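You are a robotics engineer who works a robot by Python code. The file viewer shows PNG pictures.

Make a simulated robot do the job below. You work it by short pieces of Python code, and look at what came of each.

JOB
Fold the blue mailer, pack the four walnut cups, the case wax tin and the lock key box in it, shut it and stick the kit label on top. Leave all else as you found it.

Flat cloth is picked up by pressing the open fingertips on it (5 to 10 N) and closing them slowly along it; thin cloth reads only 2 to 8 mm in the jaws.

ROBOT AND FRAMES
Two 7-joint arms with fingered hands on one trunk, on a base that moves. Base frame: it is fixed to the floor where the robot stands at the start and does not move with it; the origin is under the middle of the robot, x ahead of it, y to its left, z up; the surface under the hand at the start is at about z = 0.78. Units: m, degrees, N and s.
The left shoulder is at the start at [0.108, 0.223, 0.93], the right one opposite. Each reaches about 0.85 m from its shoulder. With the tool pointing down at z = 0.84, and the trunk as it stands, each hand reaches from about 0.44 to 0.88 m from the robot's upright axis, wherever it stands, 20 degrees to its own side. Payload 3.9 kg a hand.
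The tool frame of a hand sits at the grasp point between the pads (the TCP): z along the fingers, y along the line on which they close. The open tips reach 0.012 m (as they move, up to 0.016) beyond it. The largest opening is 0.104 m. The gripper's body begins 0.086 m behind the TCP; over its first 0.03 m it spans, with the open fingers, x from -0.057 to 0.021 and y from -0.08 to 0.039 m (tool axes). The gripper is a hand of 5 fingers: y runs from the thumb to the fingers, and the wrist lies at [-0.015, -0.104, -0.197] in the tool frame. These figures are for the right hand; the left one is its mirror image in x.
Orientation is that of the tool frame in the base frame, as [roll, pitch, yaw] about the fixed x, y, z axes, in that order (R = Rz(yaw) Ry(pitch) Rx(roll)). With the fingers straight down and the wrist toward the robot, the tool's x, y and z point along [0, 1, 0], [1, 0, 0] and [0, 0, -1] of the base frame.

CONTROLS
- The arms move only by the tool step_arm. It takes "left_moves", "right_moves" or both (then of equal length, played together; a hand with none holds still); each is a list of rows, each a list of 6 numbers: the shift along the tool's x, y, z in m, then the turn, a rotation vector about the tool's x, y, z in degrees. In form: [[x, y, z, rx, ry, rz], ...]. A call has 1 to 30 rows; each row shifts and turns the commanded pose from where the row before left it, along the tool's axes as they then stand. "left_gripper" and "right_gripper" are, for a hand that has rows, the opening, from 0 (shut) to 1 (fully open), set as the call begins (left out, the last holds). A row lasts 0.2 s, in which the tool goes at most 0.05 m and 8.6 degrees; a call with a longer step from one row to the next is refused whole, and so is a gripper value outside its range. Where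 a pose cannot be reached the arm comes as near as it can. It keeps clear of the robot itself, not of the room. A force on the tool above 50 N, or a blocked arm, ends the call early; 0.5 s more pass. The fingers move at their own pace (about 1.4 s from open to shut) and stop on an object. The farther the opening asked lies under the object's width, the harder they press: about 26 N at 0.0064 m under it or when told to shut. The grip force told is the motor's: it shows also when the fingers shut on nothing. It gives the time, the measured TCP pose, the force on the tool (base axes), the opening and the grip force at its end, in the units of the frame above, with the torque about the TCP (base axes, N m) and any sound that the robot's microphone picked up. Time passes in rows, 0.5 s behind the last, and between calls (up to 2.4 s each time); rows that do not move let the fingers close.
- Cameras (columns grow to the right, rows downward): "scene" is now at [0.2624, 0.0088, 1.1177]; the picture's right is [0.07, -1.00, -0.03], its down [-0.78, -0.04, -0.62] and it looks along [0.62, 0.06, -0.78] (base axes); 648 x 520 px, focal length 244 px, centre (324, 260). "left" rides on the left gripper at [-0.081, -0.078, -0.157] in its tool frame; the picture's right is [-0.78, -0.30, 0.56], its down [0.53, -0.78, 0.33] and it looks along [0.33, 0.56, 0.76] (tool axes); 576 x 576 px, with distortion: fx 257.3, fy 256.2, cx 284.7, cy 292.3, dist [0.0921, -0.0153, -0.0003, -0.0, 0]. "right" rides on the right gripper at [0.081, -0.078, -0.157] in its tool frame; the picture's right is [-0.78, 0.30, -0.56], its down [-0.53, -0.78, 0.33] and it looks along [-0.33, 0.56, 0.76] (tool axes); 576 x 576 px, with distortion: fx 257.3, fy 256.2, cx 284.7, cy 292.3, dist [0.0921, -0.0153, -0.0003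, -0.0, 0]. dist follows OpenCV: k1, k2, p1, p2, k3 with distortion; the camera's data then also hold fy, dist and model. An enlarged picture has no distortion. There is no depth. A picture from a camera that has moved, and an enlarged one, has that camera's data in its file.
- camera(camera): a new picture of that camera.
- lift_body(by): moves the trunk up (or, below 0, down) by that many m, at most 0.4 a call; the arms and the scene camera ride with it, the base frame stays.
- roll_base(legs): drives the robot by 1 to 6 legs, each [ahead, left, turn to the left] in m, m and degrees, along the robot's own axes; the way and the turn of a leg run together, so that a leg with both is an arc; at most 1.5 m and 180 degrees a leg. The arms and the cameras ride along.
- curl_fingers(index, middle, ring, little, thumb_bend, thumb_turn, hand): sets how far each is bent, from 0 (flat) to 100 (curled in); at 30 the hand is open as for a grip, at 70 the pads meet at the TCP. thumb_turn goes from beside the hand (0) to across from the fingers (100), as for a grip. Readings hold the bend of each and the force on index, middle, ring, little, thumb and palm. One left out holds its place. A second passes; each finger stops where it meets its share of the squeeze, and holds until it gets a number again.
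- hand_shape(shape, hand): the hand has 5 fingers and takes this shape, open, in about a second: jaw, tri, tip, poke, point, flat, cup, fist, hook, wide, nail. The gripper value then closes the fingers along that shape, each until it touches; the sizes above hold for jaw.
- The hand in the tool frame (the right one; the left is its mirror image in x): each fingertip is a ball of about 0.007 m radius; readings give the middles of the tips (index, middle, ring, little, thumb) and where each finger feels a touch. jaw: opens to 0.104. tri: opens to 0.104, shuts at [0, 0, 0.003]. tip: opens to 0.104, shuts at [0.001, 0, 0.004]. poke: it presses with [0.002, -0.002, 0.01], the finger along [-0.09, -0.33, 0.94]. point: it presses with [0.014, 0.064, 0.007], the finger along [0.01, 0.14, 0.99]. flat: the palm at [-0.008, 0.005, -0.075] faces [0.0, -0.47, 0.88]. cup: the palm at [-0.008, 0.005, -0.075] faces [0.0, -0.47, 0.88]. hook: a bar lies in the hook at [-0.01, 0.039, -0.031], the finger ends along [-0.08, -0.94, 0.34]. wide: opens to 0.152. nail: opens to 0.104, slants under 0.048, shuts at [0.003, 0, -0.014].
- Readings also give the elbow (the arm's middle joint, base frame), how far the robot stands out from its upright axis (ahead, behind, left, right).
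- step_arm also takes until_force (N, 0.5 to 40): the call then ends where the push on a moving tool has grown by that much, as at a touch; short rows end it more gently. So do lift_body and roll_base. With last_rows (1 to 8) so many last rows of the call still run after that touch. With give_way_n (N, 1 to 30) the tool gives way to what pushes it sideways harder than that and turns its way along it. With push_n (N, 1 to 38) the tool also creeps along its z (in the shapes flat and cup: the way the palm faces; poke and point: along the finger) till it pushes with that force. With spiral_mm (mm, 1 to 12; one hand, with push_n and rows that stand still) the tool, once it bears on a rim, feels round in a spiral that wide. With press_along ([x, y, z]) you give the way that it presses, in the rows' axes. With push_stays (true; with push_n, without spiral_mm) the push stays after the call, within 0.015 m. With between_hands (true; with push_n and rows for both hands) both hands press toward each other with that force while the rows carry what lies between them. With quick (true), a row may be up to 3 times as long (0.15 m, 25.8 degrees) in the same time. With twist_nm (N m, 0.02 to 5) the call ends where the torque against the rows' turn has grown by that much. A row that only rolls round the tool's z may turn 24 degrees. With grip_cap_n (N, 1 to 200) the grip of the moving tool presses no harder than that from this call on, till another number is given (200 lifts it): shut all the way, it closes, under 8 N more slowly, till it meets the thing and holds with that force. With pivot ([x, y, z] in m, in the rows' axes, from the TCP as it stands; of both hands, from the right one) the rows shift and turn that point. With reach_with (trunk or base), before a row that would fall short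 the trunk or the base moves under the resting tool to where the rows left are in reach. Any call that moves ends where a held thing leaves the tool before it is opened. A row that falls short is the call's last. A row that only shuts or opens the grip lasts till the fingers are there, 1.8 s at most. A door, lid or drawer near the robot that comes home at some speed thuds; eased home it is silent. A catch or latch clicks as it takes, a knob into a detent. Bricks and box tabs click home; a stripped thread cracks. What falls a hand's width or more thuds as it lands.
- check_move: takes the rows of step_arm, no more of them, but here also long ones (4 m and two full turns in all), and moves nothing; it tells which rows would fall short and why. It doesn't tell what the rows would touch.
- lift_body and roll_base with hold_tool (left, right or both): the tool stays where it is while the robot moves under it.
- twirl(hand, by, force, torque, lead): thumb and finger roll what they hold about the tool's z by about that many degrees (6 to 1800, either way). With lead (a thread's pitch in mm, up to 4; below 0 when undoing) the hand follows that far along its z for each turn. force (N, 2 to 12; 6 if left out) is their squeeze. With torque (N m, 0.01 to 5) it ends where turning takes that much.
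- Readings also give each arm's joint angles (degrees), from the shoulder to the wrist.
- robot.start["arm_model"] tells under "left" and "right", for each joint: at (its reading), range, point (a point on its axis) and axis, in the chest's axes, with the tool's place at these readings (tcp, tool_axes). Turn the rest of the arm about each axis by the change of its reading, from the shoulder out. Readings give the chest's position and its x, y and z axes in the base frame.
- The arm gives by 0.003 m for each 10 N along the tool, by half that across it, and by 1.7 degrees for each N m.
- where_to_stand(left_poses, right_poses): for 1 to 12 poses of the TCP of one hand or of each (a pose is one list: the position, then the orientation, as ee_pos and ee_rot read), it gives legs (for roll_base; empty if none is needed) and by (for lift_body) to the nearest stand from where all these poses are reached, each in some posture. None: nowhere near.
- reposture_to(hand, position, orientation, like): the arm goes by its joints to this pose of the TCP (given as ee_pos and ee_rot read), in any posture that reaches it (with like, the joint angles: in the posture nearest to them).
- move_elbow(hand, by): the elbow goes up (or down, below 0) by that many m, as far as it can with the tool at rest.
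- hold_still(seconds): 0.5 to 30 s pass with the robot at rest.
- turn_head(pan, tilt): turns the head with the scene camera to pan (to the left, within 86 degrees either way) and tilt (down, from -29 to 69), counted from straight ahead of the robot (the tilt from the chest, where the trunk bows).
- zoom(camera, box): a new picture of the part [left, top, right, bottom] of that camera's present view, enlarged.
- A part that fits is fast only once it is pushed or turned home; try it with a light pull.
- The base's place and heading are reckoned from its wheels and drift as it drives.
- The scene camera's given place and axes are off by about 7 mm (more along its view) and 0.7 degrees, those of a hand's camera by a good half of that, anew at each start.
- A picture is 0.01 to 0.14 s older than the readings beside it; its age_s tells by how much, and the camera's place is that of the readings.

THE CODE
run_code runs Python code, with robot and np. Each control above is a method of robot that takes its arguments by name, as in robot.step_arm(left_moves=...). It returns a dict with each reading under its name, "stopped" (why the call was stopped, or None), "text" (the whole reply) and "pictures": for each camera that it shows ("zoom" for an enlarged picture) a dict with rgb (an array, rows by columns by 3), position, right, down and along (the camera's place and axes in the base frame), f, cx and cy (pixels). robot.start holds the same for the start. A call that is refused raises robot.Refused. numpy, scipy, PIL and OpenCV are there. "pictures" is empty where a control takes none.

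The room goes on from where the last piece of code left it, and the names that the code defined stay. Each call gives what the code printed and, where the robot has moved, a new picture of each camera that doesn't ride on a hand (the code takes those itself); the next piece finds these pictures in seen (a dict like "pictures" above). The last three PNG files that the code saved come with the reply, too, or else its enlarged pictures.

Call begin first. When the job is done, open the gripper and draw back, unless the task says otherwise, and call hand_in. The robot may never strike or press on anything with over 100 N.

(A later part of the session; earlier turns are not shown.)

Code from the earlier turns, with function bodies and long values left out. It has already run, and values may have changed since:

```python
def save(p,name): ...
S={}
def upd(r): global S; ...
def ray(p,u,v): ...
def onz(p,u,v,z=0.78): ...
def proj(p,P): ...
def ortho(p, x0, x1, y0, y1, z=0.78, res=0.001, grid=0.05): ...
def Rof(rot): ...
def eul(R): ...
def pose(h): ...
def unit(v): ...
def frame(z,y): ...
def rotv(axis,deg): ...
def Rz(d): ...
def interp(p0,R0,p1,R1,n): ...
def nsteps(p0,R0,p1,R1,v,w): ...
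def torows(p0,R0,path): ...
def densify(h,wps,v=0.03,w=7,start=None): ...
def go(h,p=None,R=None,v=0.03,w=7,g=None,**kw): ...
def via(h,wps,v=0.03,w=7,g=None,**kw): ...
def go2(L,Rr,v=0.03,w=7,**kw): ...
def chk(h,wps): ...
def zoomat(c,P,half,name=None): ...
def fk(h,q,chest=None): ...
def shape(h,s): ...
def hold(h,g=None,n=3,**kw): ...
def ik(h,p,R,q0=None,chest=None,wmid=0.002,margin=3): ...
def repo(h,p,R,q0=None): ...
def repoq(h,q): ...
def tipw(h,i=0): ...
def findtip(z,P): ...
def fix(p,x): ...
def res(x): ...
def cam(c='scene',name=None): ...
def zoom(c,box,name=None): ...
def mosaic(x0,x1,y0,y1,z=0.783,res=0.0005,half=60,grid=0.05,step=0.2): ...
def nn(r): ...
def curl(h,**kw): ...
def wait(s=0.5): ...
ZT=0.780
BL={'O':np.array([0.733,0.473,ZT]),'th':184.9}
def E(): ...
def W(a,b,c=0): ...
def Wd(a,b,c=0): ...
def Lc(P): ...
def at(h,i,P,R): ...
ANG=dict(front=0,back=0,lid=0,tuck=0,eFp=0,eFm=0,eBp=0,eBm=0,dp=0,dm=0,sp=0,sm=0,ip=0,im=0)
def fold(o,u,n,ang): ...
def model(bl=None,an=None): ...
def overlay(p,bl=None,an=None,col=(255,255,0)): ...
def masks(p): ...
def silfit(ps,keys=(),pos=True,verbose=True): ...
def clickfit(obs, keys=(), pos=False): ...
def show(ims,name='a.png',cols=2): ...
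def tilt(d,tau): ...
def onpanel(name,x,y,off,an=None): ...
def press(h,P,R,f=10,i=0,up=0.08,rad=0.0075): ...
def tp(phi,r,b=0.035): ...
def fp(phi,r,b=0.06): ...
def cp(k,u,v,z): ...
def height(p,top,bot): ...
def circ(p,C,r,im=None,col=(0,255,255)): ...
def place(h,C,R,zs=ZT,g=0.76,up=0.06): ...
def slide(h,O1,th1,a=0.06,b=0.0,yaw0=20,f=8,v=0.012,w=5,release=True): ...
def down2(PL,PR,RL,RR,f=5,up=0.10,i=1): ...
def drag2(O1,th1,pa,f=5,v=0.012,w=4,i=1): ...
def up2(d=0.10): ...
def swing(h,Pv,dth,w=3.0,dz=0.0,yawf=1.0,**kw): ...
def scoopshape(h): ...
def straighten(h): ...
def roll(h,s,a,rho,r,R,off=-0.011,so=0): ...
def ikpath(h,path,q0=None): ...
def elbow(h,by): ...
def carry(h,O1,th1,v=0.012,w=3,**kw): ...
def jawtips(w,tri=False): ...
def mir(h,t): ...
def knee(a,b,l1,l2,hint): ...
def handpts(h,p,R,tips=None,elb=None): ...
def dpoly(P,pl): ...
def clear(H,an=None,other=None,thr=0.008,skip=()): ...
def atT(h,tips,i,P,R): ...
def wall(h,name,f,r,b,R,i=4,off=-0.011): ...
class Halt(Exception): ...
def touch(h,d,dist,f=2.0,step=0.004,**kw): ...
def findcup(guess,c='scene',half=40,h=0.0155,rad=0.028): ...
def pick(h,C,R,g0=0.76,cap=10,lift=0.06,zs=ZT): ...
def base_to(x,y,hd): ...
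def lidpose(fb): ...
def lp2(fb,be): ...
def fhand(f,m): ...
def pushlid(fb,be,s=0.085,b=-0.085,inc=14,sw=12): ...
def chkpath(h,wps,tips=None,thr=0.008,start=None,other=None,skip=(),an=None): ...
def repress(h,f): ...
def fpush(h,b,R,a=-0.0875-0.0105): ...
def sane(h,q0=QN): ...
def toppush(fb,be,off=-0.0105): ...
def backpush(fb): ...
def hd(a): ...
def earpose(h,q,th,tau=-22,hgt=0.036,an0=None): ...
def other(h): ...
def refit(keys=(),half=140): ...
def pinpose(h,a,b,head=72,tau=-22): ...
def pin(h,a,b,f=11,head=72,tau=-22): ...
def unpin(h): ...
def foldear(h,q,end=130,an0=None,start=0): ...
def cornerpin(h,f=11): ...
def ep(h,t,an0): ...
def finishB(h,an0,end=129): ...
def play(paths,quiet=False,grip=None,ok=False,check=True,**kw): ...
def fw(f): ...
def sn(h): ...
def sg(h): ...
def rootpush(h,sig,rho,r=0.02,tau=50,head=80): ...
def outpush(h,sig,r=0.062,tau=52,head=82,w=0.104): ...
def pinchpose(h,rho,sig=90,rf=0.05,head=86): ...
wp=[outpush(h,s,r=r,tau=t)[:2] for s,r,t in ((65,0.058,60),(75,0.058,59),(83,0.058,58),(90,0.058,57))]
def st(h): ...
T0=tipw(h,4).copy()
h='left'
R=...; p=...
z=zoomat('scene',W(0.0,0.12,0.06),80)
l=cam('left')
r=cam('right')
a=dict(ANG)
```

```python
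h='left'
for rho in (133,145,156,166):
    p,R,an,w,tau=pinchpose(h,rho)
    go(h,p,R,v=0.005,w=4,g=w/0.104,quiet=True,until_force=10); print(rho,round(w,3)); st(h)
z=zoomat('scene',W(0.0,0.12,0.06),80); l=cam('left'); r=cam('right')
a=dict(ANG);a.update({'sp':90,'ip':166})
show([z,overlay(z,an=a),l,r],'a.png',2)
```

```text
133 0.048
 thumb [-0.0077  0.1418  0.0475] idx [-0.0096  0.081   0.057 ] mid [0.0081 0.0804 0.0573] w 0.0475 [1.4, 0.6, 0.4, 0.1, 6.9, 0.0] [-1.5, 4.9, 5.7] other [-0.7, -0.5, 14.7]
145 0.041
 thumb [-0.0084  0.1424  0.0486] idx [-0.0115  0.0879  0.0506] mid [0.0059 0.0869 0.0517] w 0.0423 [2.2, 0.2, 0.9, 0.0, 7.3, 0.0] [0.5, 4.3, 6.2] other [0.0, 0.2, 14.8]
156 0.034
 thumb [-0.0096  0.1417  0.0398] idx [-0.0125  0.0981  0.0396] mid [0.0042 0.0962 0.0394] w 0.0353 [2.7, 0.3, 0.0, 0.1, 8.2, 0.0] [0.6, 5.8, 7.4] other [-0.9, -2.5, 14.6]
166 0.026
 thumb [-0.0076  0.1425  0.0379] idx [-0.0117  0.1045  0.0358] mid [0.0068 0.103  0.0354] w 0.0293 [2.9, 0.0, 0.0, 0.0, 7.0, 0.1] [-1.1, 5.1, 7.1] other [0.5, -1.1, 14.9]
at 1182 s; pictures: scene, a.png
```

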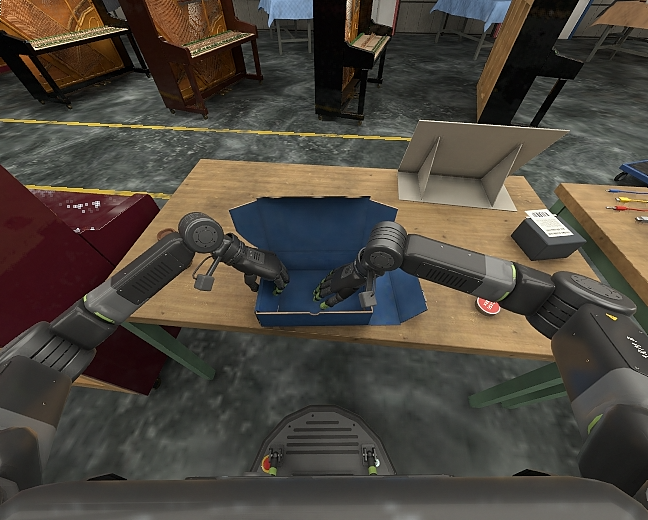

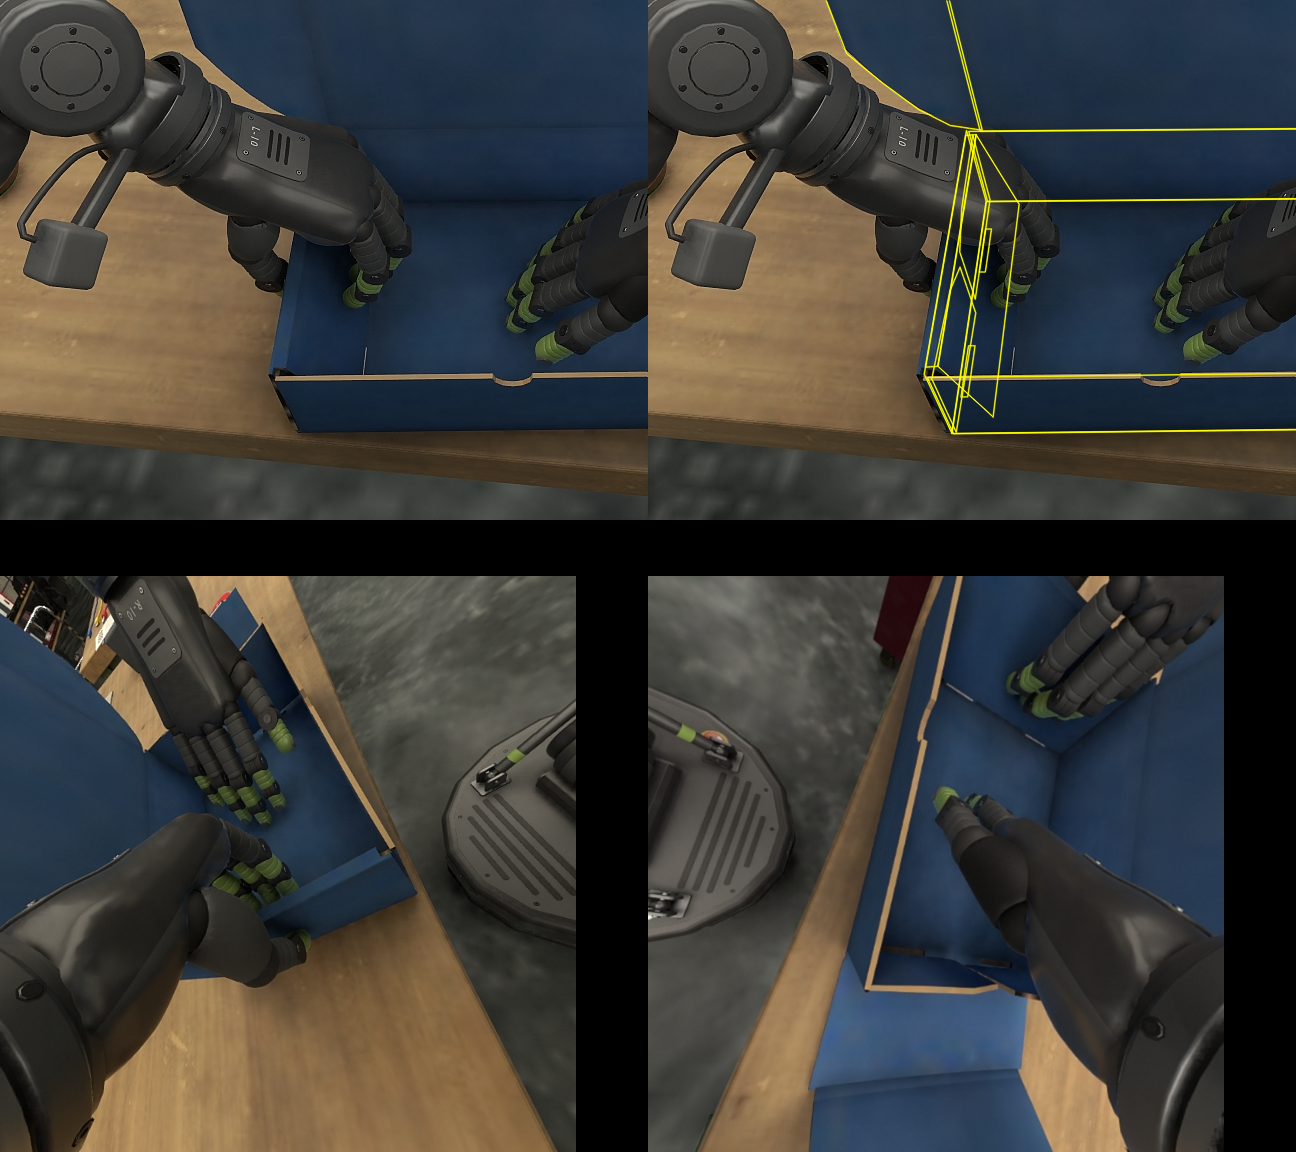

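```python
h='left'
p,R=pose(h)
for w,db,dz in ((0.019,0.0045,0.001),(0.012,0.0035,0.0),(0.006,0.002,0.0)):
    p=p+Wd(0,db,dz)
    go(h,p,R,v=0.002,g=w/0.104,until_force=10,grip_cap_n=20); st(h); print(S.get('sound'),[k for k in S if 'sound' in k or 'heard' in k])
z=zoomat('scene',W(0.0,0.12,0.06),80); l=cam('left'); r=cam('right')
a=dict(ANG);a.update({'sp':90,'ip':180})
show([z,overlay(z,an=a),l,r],'a.png',2)
```

```text
left t=1183.3 pos=[0.5028, 0.6418, 0.8193] err=[-0.7 -1.3 -1.2]mm 0.3deg F=[-0.4, 0.7, 2.4] w=0.0235 ff=[9.3, 3.9, 1.8, 0.1, 15.9, 0.0] touch=[[-0.0055, 0.0136, 0.0054], [0.0121, 0.0161, 0.0061], [0.0282, 0.014, 0.0022], None, [-0.0001, -0.0123, 0.0016]]
 thumb [-0.0082  0.1427  0.0378] idx [-0.012   0.1087  0.0349] mid [0.0057 0.1074 0.0352] w 0.0235 [9.3, 3.9, 1.8, 0.1, 15.9, 0.0] [-0.4, 0.7, 2.4] other [0.7, -0.4, 14.6]
None []
left t=1184.3 pos=[0.5035, 0.642, 0.8204] err=[ 0.  -4.6 -0.1]mm 0.3deg F=[-1.6, -4.1, 0.6] w=0.0231 ff=[10.5, 5.6, 2.4, 0.0, 14.3, 0.0] touch=[[-0.0055, 0.0129, 0.0049], [0.0127, 0.0152, 0.0072], [0.028, 0.0142, 0.0015], None, [0.0004, -0.0101, 0.0013]]
 thumb [-0.0073  0.1412  0.0392] idx [-0.0113  0.1089  0.036 ] mid [0.0064 0.1076 0.0362] w 0.0231 [10.5, 5.6, 2.4, 0.0, 14.3, 0.0] [-1.6, -4.1, 0.6] other [0.3, 0.7, 14.5]
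None []
left t=1185.6 pos=[0.5054, 0.6471, 0.8202] err=[ 1.9 -1.5 -0.3]mm 0.3deg F=[-0.7, -7.6, -0.5] w=0.0226 ff=[10.6, 5.7, 3.0, 0.3, 12.7, 0.1] touch=[[-0.0058, 0.0121, 0.0054], [0.013, 0.0159, 0.0073], [0.0282, 0.0163, 0.0026], [0.0426, 0.0121, -0.0102], [-0.0003, -0.0097, 0.0018]]
 thumb [-0.0049  0.1463  0.039 ] idx [-0.0094  0.114   0.0358] mid [0.0083 0.1123 0.0358] w 0.0226 [10.6, 5.7, 3.0, 0.3, 12.7, 0.1] [-0.7, -7.6, -0.5] other [0.2, 2.0, 13.5]
None []
at 1186 s; pictures: scene, a.png
```

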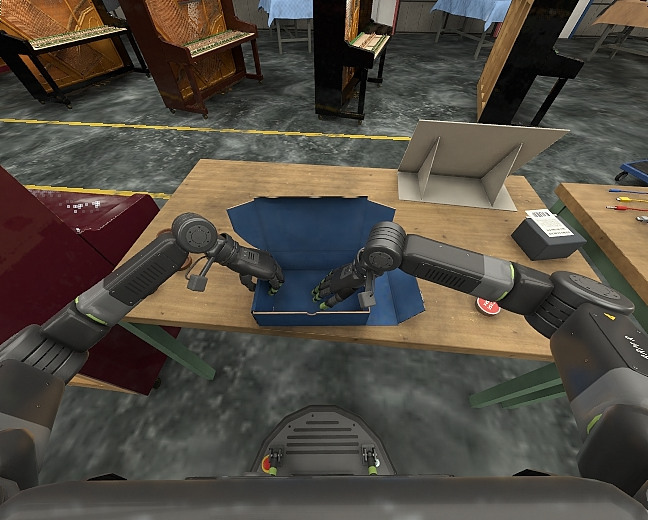

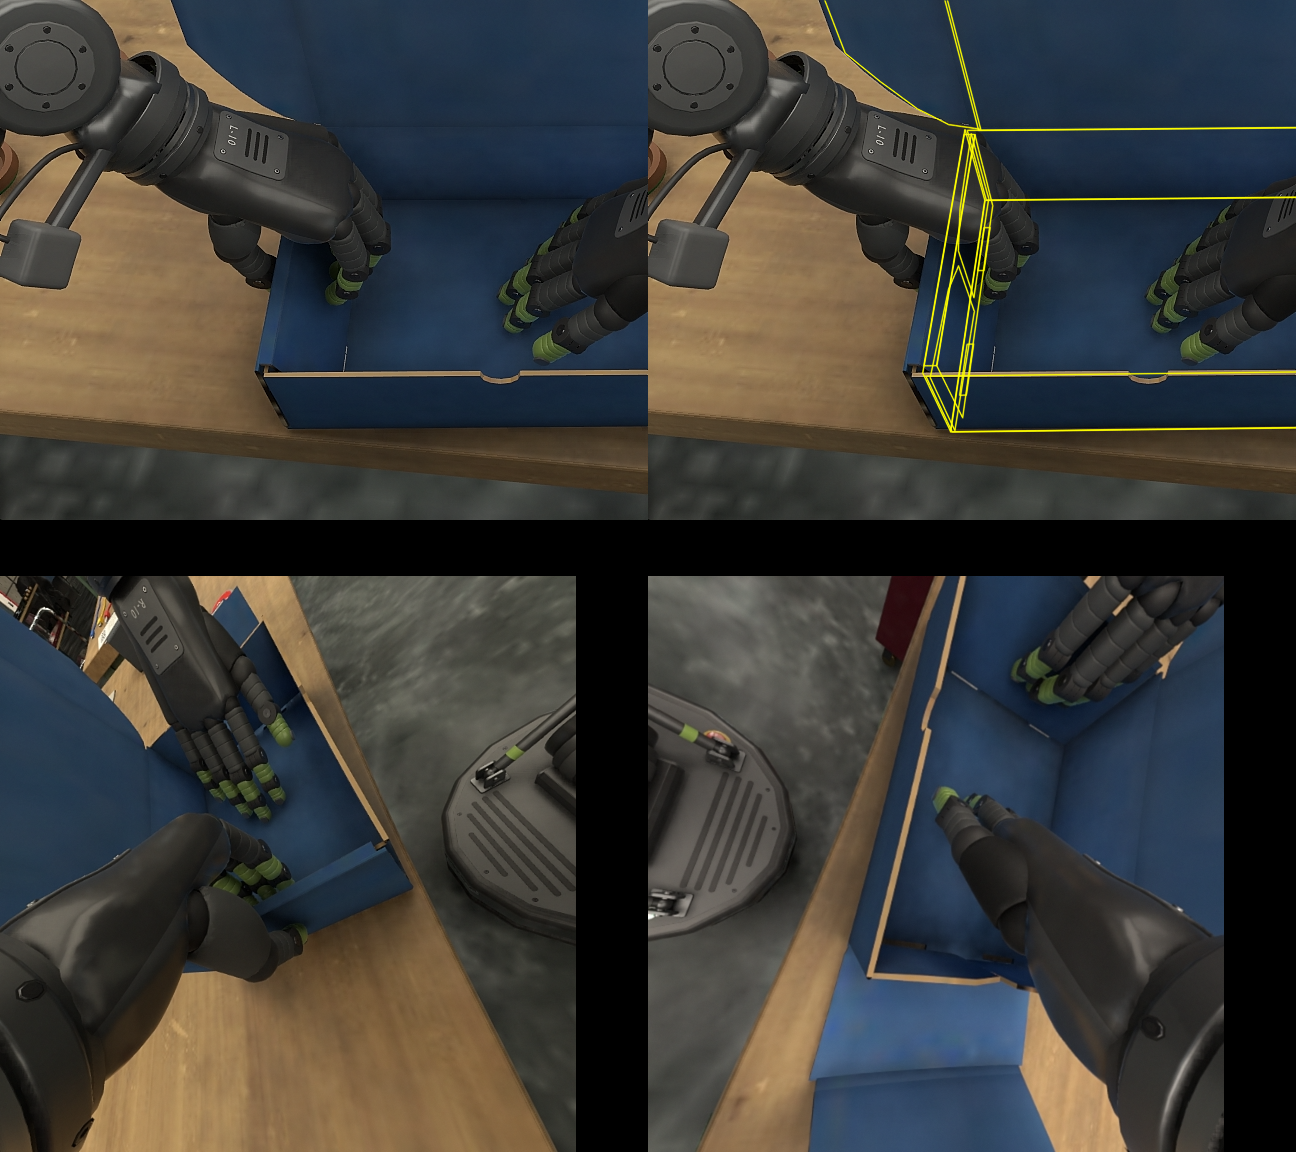

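```python
h='left'
p,R=pose(h); go(h,p+Wd(0,-0.003,0),R,v=0.002); st(h)
z=zoomat('scene',W(-0.03,0.115,0.01),32); r=zoomat('right',W(0.0,0.115,0.01),70); 
show([z,r],'a.png',2); print(S['text'])
```

```text
left t=1186.5 pos=[0.5054, 0.6467, 0.8201] err=[ 0.   2.6 -0.1]mm 0.3deg F=[-0.4, -4.2, 0.5] w=0.022 ff=[8.8, 5.3, 2.9, 0.0, 13.8, 0.1] touch=[[-0.0059, 0.0129, 0.0049], [0.0126, 0.015, 0.008], [0.0276, 0.0153, 0.0018], None, [0.0007, -0.0103, 0.0019]]
 thumb [-0.005   0.1459  0.039 ] idx [-0.0093  0.1136  0.0356] mid [0.0066 0.1137 0.036 ] w 0.022 [8.8, 5.3, 2.9, 0.0, 13.8, 0.1] [-0.4, -4.2, 0.5] other [-0.2, 2.7, 13.9]
t: 1186.5
left_ee_pos: [0.5054, 0.6467, 0.8201]
left_ee_rot: [-177.1, -0.3, 3.7]
left_wrist_force: [-0.4, -4.2, 0.5]
left_torque: [-0.1, 0.01, -0.09]
left_grip_width: 0.022
left_finger_force: 19.8
left_shape: jaw
left_bend: [63.0, 61.0, 61.0, 64.0, 63.0, 100.0]
left_finger forces: [8.8, 5.3, 2.9, 0.0, 13.8, 0.1]
left_fingertips: [[-0.0062, 0.017, 0.0036], [0.0096, 0.0181, 0.0032], [0.0272, 0.0188, -0.0001], [0.043, 0.0174, -0.0111], [0.0006, -0.015, 0.0019]]
left_touch: [[-0.0059, 0.0129, 0.0049], [0.0126, 0.015, 0.008], [0.0276, 0.0153, 0.0018], -, [0.0007, -0.0103, 0.0019]]
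left_joint angles: [46.3, 42.8, -47.1, 102.5, 81.4, -76.2, -42.4]
left_elbow: [0.2906, 0.9437, 0.9707]
right_ee_pos: [0.4695, 0.4229, 0.8012]
right_ee_rot: [-161.1, 0.8, 161.3]
right_wrist_force: [-0.2, 2.7, 13.9]
right_still pressing with: 14
right_torque: [1.43, -0.65, 0.07]
right_grip_width: 0.0958
right_finger_force: 0.0
right_shape: flat
right_bend: [0.0, 0.0, 0.0, 0.0, 70.0, 0.0]
right_finger forces: [0.1, 13.8, 0.1, 0.0, 0.0, 0.1]
right_fingertips: [[0.0123, 0.0958, -0.0251], [-0.0103, 0.1083, -0.0219], [-0.0329, 0.0972, -0.0244], [-0.0542, 0.0749, -0.0363], [0.0401, 0.0558, -0.0471]]
right_touch: [-, [-0.0098, 0.1087, -0.0181], -, -, -]
right_joint angles: [64.3, 34.6, -76.1, 107.8, 66.3, -75.6, -2.9]
right_elbow: [0.3418, 0.1102, 1.0091]
left joints allow a turn about the tool's z of: [150.0, -110.0]
trunk travel left (down, up): [-0.26, 0.131]
robot x, y, heading: [0.0731, 0.5106, -0.9]
stands out: [0.494, 0.389, 0.516, 0.462]
chest position: [0.0607, 0.509, 1.1451]
chest axes: [[0.9979, -0.0172, -0.0629], [0.0173, 0.9999, -0.0002], [0.0629, -0.0008, 0.998]]
head pan, tilt: [0.0, 47.9]
at 1187 s; pictures: scene, a.png
```

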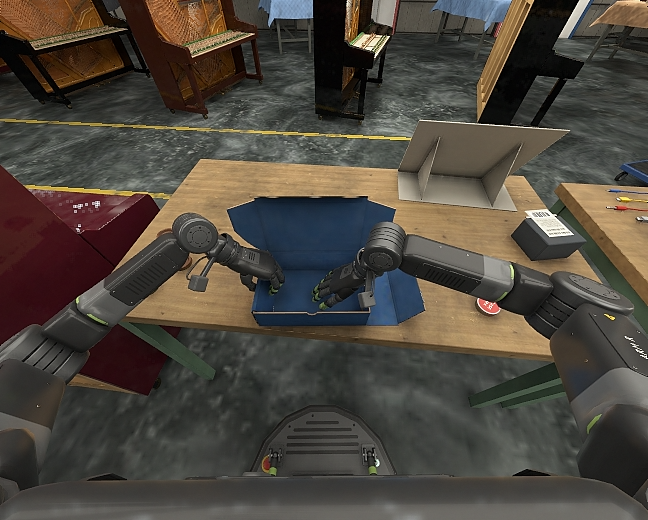

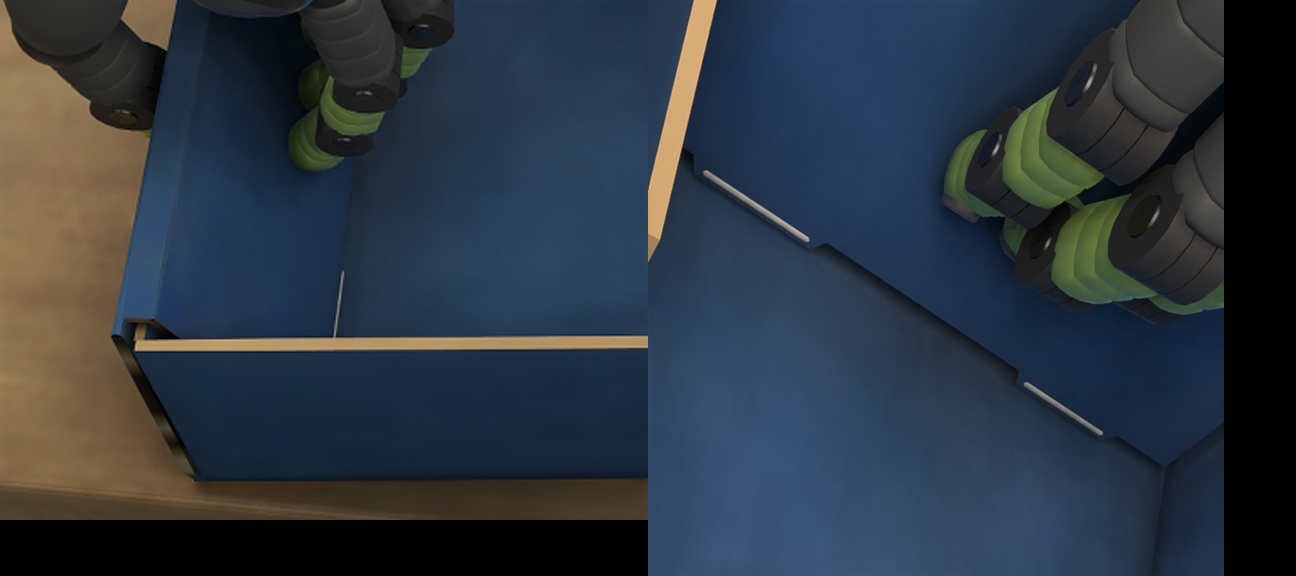

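```python
h='left'
p,R=pose(h)
hold(h,0.024/0.104,4,grip_cap_n=5); st(h)
p,R=pose(h); go(h,p+Wd(0,-0.004,-0.015),R,v=0.003,until_force=14); st(h)
r=hold(h,0.0,8,grip_cap_n=200); st(h); print([l for l in r['text'].split('\n') if ':' not in l or 'sound' in l.lower() or 'click' in l.lower() or 'heard' in l.lower()])
z=zoomat('scene',W(-0.03,0.115,0.01),32); r=zoomat('right',W(0.0,0.115,0.01),70); 
show([z,r],'a.png',2)
```

```text
thumb [-0.0039  0.1482  0.0392] idx [-0.0088  0.1121  0.0351] mid [0.0084 0.1114 0.0353] w 0.0245 [2.0, 1.2, 1.1, 0.0, 0.6, 0.0] [-1.0, -3.2, 1.8] other [1.1, 2.9, 15.4]
left t=1189.5 pos=[0.5062, 0.6437, 0.8092] err=[0.8 0.5 3.7]mm 0.4deg F=[-1.0, 0.9, 9.7] w=0.0264 ff=[2.7, 1.6, 1.9, 0.0, 5.5, 0.0] touch=[[-0.0055, 0.014, 0.0054], [0.0109, 0.0155, 0.006], [0.0281, 0.0148, 0.0022], None, [0.0004, -0.0134, 0.0023]]
 thumb [-0.0038  0.1459  0.0283] idx [-0.0082  0.1084  0.0251] mid [0.0093 0.1079 0.0241] w 0.0264 [2.7, 1.6, 1.9, 0.0, 5.5, 0.0] [-1.0, 0.9, 9.7] other [1.0, 3.7, 14.6]
 thumb [-0.0039  0.1472  0.0269] idx [-0.0073  0.1165  0.0241] mid [0.0088 0.1154 0.0246] w 0.0227 [10.8, 4.8, 3.1, 0.0, 22.5, 0.1] [-0.8, 4.3, 8.8] other [2.9, 5.1, 13.4]
[]
at 1192 s; pictures: scene, a.png
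```

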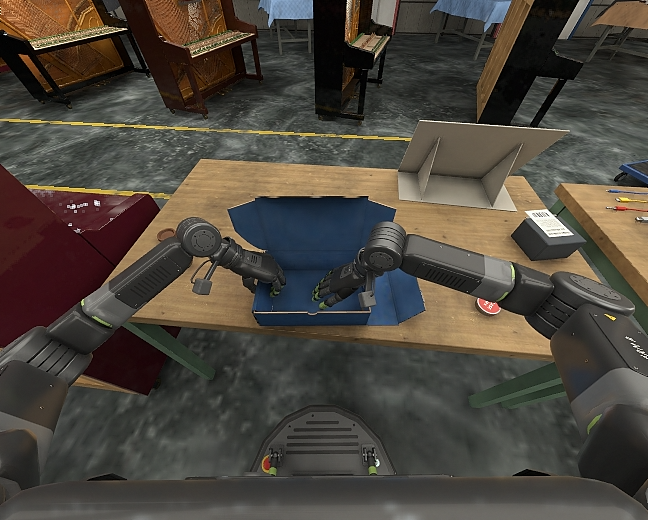

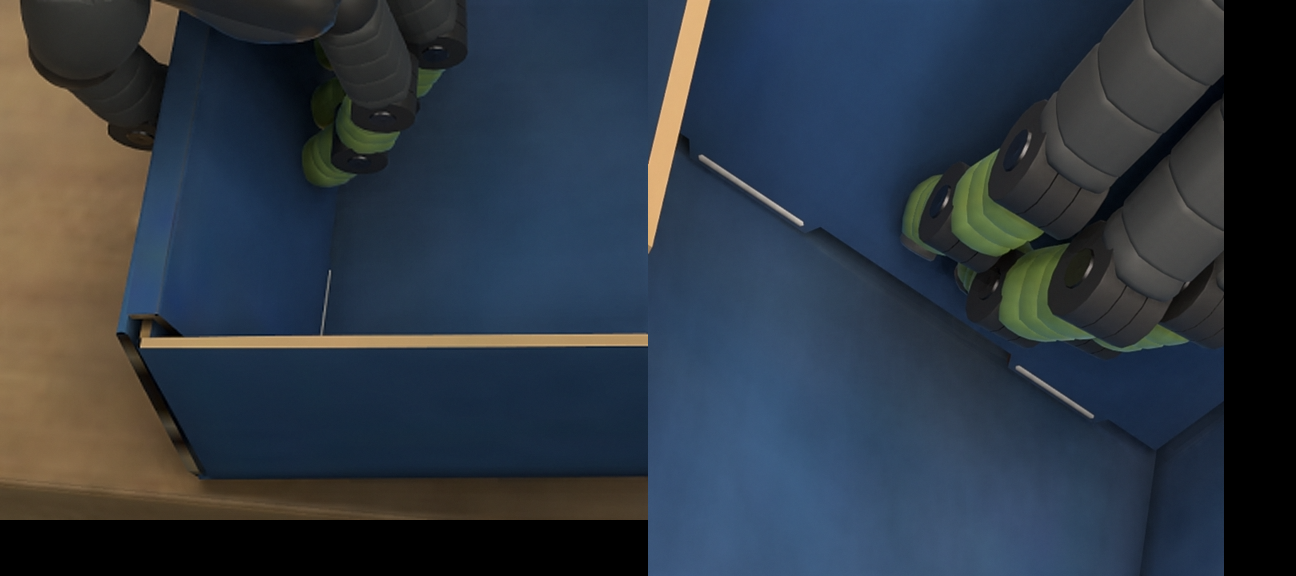

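```python
h='left'
def notes(r): return [l for l in r['text'].split('\n') if any(k in l.lower() for k in('sound','click','heard','thud','crack'))]
for k in range(3):
    p,R=pose(h); r=go(h,p+Wd(0,0.0008,0.002),R,v=0.002,quiet=True); hold(h,None,3); st(h); print(S['left_finger_force'],S['left_torque'])
z=zoomat('scene',W(-0.03,0.115,0.01),32); r=zoomat('right',W(0.0,0.115,0.01),70); 
show([z,r],'a.png',2)
```

```text
thumb [-0.0041  0.1466  0.0271] idx [-0.0074  0.1166  0.0242] mid [0.0087 0.1155 0.0246] w 0.0219 [10.3, 4.4, 2.8, 0.1, 20.8, 0.1] [-2.1, 3.9, 5.3] other [2.0, 4.6, 15.4]
26.0 [-0.12, -0.02, -0.11]
 thumb [-0.0049  0.1454  0.028 ] idx [-0.0083  0.1173  0.0247] mid [0.0073 0.1162 0.0253] w 0.0213 [9.5, 3.9, 2.8, 0.0, 19.2, 0.0] [0.1, 2.5, 0.8] other [1.4, 2.3, 14.8]
26.4 [-0.08, -0.02, -0.07]
 thumb [-0.0049  0.1423  0.0273] idx [-0.0107  0.1229  0.0246] mid [0.0069 0.1228 0.0253] w 0.0126 [8.5, 4.3, 2.3, 1.4, 19.6, 0.0] [-0.3, 3.3, 0.1] other [0.2, 1.2, 14.3]
26.2 [-0.01, 0.05, -0.09]
at 1196 s; pictures: scene, a.png
```

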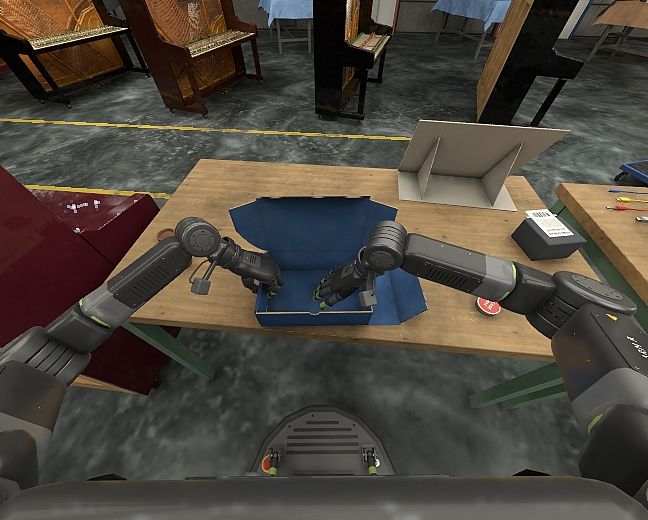

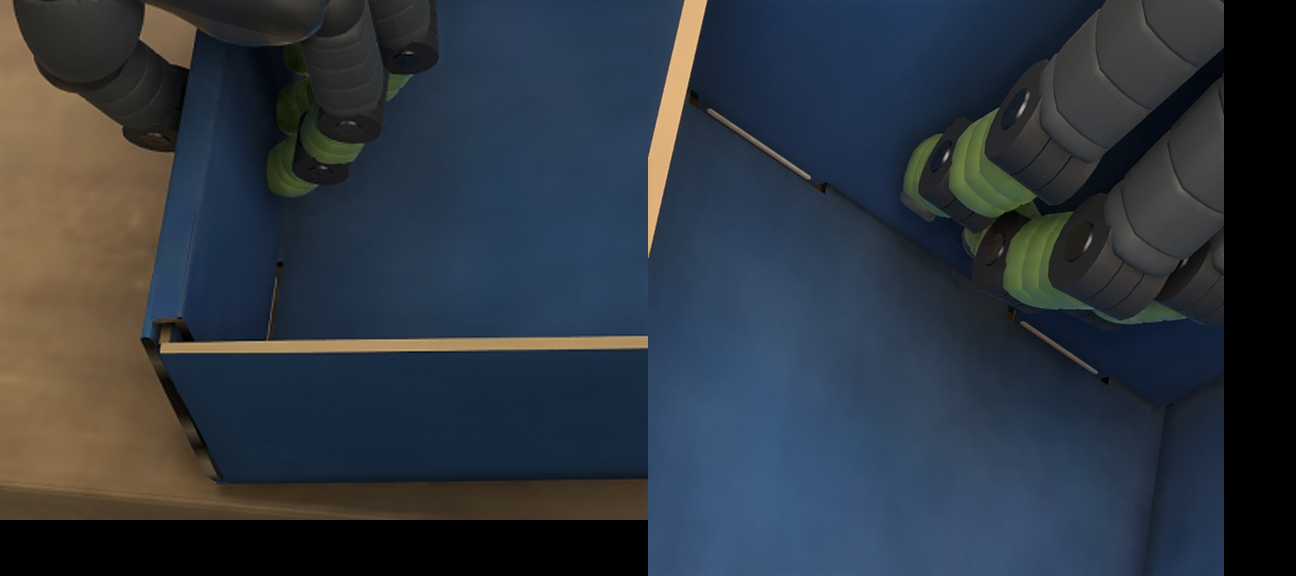

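```python
print([k for k in S])
KNOWN=set(S.keys())
_upd0=upd
def upd(r):
    r=_upd0(r)
    if isinstance(r,dict) and 'text' in r:
        for l in r['text'].split('\n'):
            if any(k in l.lower() for k in('sound','click','heard','thud','crack','microph')): print('SOUND:',l)
    return r
h='left'
for k in range(2):
    p,R=pose(h); r=go(h,p+Wd(0,0.0005,-0.002),R,v=0.002,quiet=True); hold(h,None,2); st(h)
hold(h,0.026/0.104,5); st(h)
z=zoomat('scene',W(-0.03,0.115,0.01),32); r=zoomat('right',W(0.0,0.115,0.01),70); 
show([z,r],'a.png',2)
```

```text
['stopped', 'text', 't', 'left_ee_pos', 'left_ee_rot', 'left_wrist_force', 'left_torque', 'left_grip_width', 'left_finger_force', 'left_shape', 'left_bend', 'left_finger forces', 'left_fingertips', 'left_joint angles', 'left_elbow', 'right_ee_pos', 'right_ee_rot', 'right_wrist_force', 'right_torque', 'right_grip_width', 'right_finger_force', 'right_shape', 'right_bend', 'right_finger forces', 'right_fingertips', 'right_joint angles', 'right_elbow', 'trunk travel left (down, up)', 'robot x, y, heading', 'stands out', 'chest position', 'chest axes', 'head pan, tilt', "left joints allow a turn about the tool's z of", "right joints allow a turn about the tool's z of", 'right hand out of reach, approached as far as the arm can', 'left_mean force', 'right_mean force', 'stopped in row 17 (right hand)', 'left_touch', 'stopped in row 16 (left hand)', 'left_still pressing with', 'right_touch', 'stopped in row 10 (right hand)', 'stopped in row 7 (right hand)', 'stopped in row 5 (left hand)', 'stopped in row 4 (left hand)', 'stopped in row 8 (left hand)', 'stopped in row 7 (left hand)', 'stopped in row 5 (right hand)', 'right_still pressing with', 'stopped in row 6 (left hand)', 'left hand out of reach, approached as far as the arm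 can', 'stopped in row 2 (right hand)', 'stopped in row 9 (right hand)', 'stopped in row 13 (right hand)', 'stopped in row 16 (right hand)', 'stopped in row 6 (right hand)']
 thumb [-0.0036  0.1424  0.0275] idx [-0.0098  0.124   0.0239] mid [0.0082 0.1229 0.0254] w 0.0122 [8.6, 4.5, 2.5, 1.2, 20.7, 0.0] [0.2, 4.5, 0.6] other [-1.0, -2.2, 15.4]
 thumb [-0.0059  0.1417  0.0265] idx [-0.0092  0.1234  0.0243] mid [0.0058 0.1222 0.0246] w 0.0122 [9.7, 4.4, 3.5, 2.7, 20.9, 0.0] [-1.5, 0.3, 5.1] other [0.4, -0.6, 11.8]
SOUND: heard: click, click
 thumb [-0.007   0.1543  0.0265] idx [-0.0106  0.1142  0.0223] mid [0.0064 0.1146 0.0227] w 0.0273 [0.0, 0.0, 0.1, 0.0, 0.0, 0.0] [-0.5, 0.0, -0.5] other [0.2, -1.0, 13.5]
at 1202 s; pictures: scene, a.png
```

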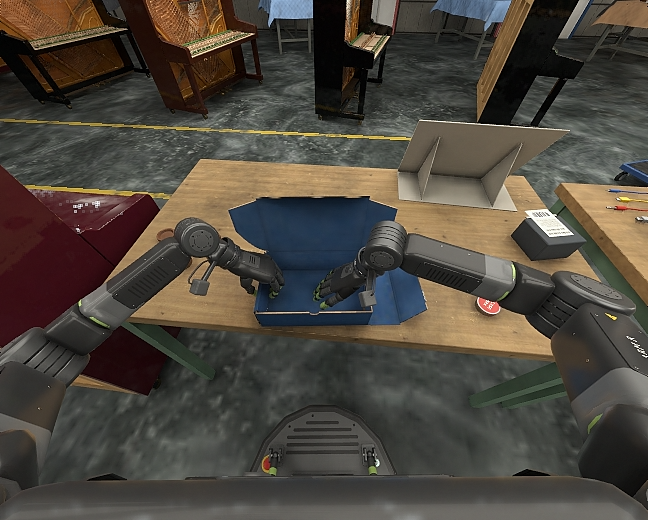

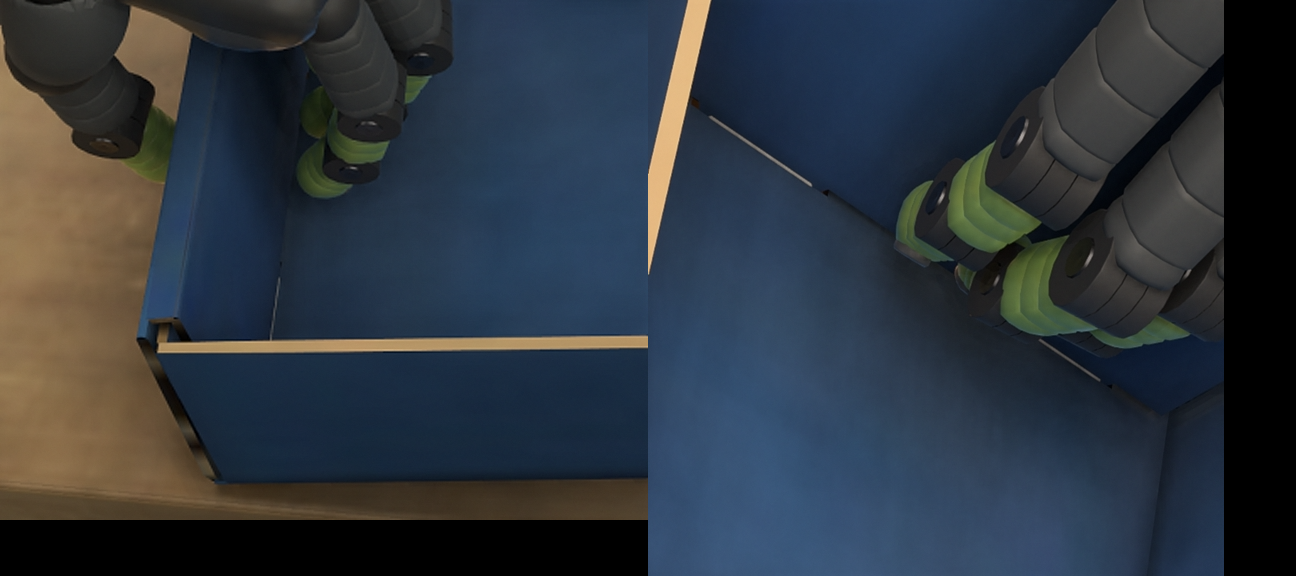

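```python
ANG['sp']=90;ANG['ip']=180
h='left'
hold(h,0.05/0.104,3)
p,R=pose(h); via(h,[(p+[0,0,0.085],R),(p+Wd(-0.03,0.12,0.14),tilt(hd(-60),0))],v=0.02,quiet=True)
unpin('right')
print(S['left_joint angles'],S['right_joint angles'])
z=refit(['im','tuck'])
z2=zoomat('scene',W(0.0,0.0,0.04),90)
show([overlay(z),z2],'a.png',2)
```

```text
[41.6, 69.5, -28.3, 117.9, 94.0, -73.1, -21.3] [62.5, 83.8, -56.0, 128.1, 92.2, -70.0, -7.8]
O [0.5108 0.5172 0.78  ] th 359.3 {'im': np.float64(53.4), 'tuck': np.float64(60.1)}
at 1210 s; pictures: scene, a.png
```

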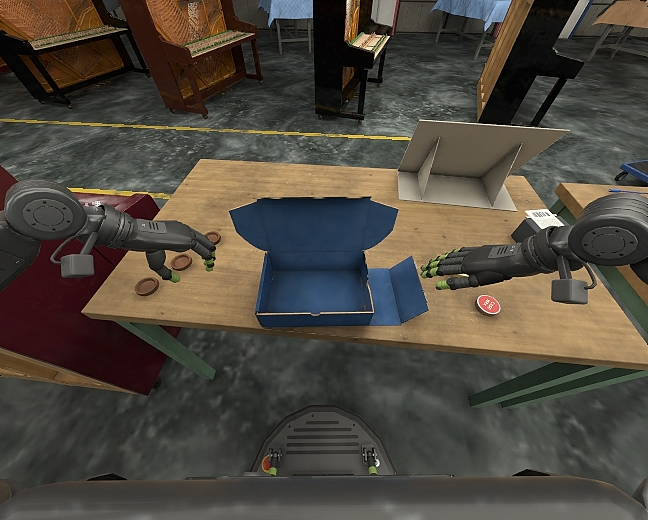

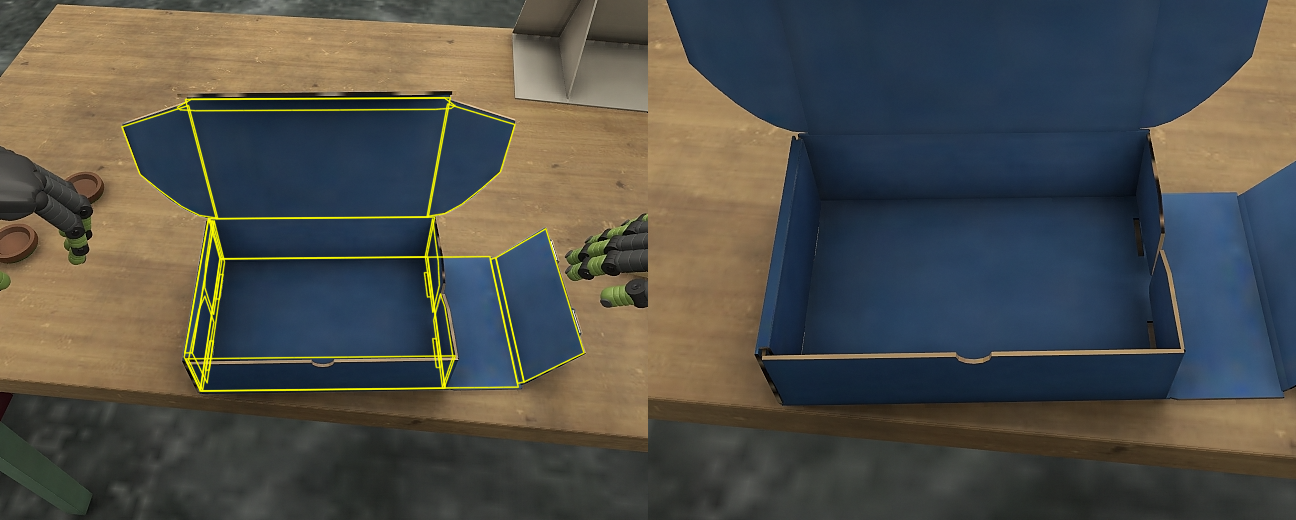

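```python
BL['O']=np.array([0.5097,0.5172,ZT]); ANG['im']=55; ANG['front']=88
shape('left','flat'); shape('right','jaw'); hold('right',1.0,2,grip_cap_n=200)
pin('left',0,0.010,14)
h='right'
def objclear(H):
    out=[]
    for c,rad in [((0.475,0.089),0.03),((0.588,0.12),0.05)]:
        d=np.hypot(H[0][:,0]-c[0],H[0][:,1]-c[1])-rad; dz=H[0][:,2]-ZT-0.016
        out.append(round(min(np.hypot(np.maximum(d,0),np.maximum(dz,0))-H[1]),3))
    return out
p,R,an=rootpush(h,0,55,tau=57)
wp=[(p+Wd(0,-0.05,0.07),R),(p+Wd(0,-0.035,0.0),R),(p+Wd(0,-0.012,-0.002),R)]
print(chkpath(h,wp,thr=0.008),objclear(handpts(h,*wp[1])))
p,R,an=outpush(h,19,r=0.075,tau=60); print(objclear(handpts(h,p+Wd(0,-0.04,0.004),R)))
z=zoomat('scene',W(0.0,0.0,0.04),140)
show([overlay(z),cam('left')],'a.png',2)
```

```text
left t=1218.4 pos=[0.4672, 0.6238, 0.8104] err=[-3.8 -0.4  6.2]mm 0.1deg F=[0.2, -0.4, 0.4] w=0.0962 ff=[0.1, 0.2, 0.0, 0.1, 0.0, 0.1] touch=None
  NOTE: ["stopped in row 6 (left hand): the force on the tool changed by as much as was asked; the commanded pose now lies on the row's line, as far along as the tool got"]
[-2.0, 3.2, 12.5]
[0.0019 0.0072 0.0073] [0.0, 12.5, 0.0, 0.1, 0.1, 0.0] [50.6, 36.8, -58.0, 110.3, 62.1, -86.2, -11.0]
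{'thd/table': 6} [np.float64(0.024), np.float64(0.055)]
[np.float64(0.018), np.float64(0.044)]
at 1221 s; pictures: scene, a.png
```

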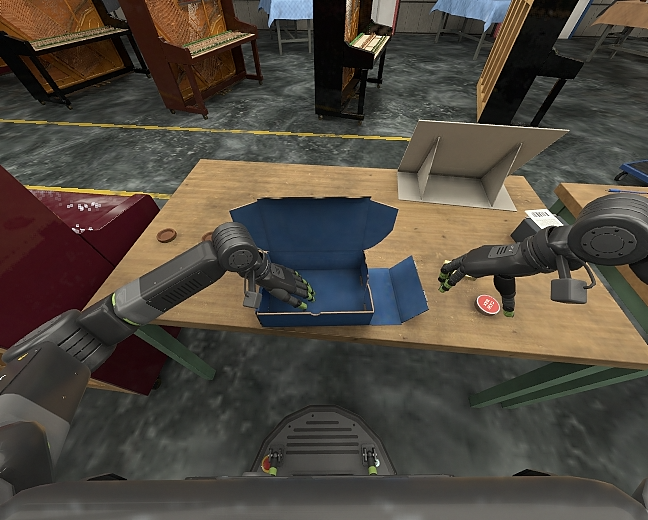

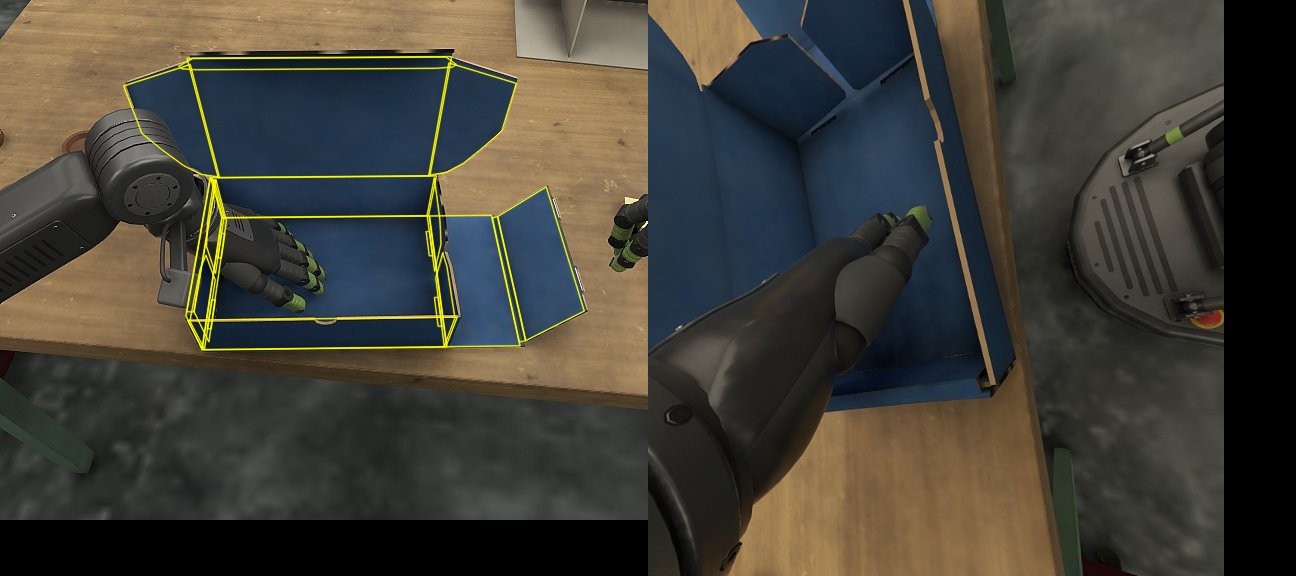

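```python
h='right'; repress('left',15)
p,R,an=rootpush(h,0,55,tau=57)
wp=[(p+Wd(0,-0.05,0.07),R),(p+Wd(0,-0.035,0.0),R),(p+Wd(0,-0.012,-0.002),R)]
via(h,wp[:1],v=0.03); via(h,wp[1:],v=0.012,until_force=6); print(S['right_joint angles'])
wp=[rootpush(h,s,56+min(s,15),r=0.018,tau=57)[:2] for s in (0,5,10,15,20,25,30,35,40)]
via(h,wp,v=0.008,until_force=8); st(h)
z=zoomat('scene',W(0.0,-0.15,0.05),110); l=cam('right')
a=dict(ANG);a.update({'sm':38,'im':70})
show([z,overlay(z,an=a),l],'a.png',2)
```

```text
[-1.3, 3.2, 14.7]
right t=1227.9 pos=[0.5053, 0.2595, 0.9165] err=[ 1.5 -0.6 -0.6]mm 0.2deg F=[-0.4, -0.2, -0.6] w=0.0973 ff=[0.1, 0.0, 0.0, 0.0, 0.0, 0.0] touch=None
right t=1232.1 pos=[0.5037, 0.2985, 0.8461] err=[-0.5  0.4  1. ]mm 0.1deg F=[-1.2, -1.3, 0.4] w=0.0973 ff=[0.1, 0.0, 0.0, 0.0, 0.0, 0.0] touch=None
[22.4, 47.5, -28.6, 78.2, 149.1, -71.6, -102.3]
right t=1236.5 pos=[0.5049, 0.3493, 0.911] err=[ 0.  -0.4 -1.1]mm 0.2deg F=[-0.6, -2.9, 0.4] w=0.0924 ff=[0.1, 0.1, 0.0, 0.0, 1.6, 0.0] touch=[None, None, None, None, [0.0014, -0.0551, 0.0078]]
 thumb [-0.0081 -0.197   0.0834] idx [-0.003  -0.1341  0.1765] mid [ 0.0148 -0.1364  0.1787] w 0.0924 [0.1, 0.1, 0.0, 0.0, 1.6, 0.0] [-0.6, -2.9, 0.4] other [-1.1, 1.7, 14.4]
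at 1237 s; pictures: scene, a.png
```

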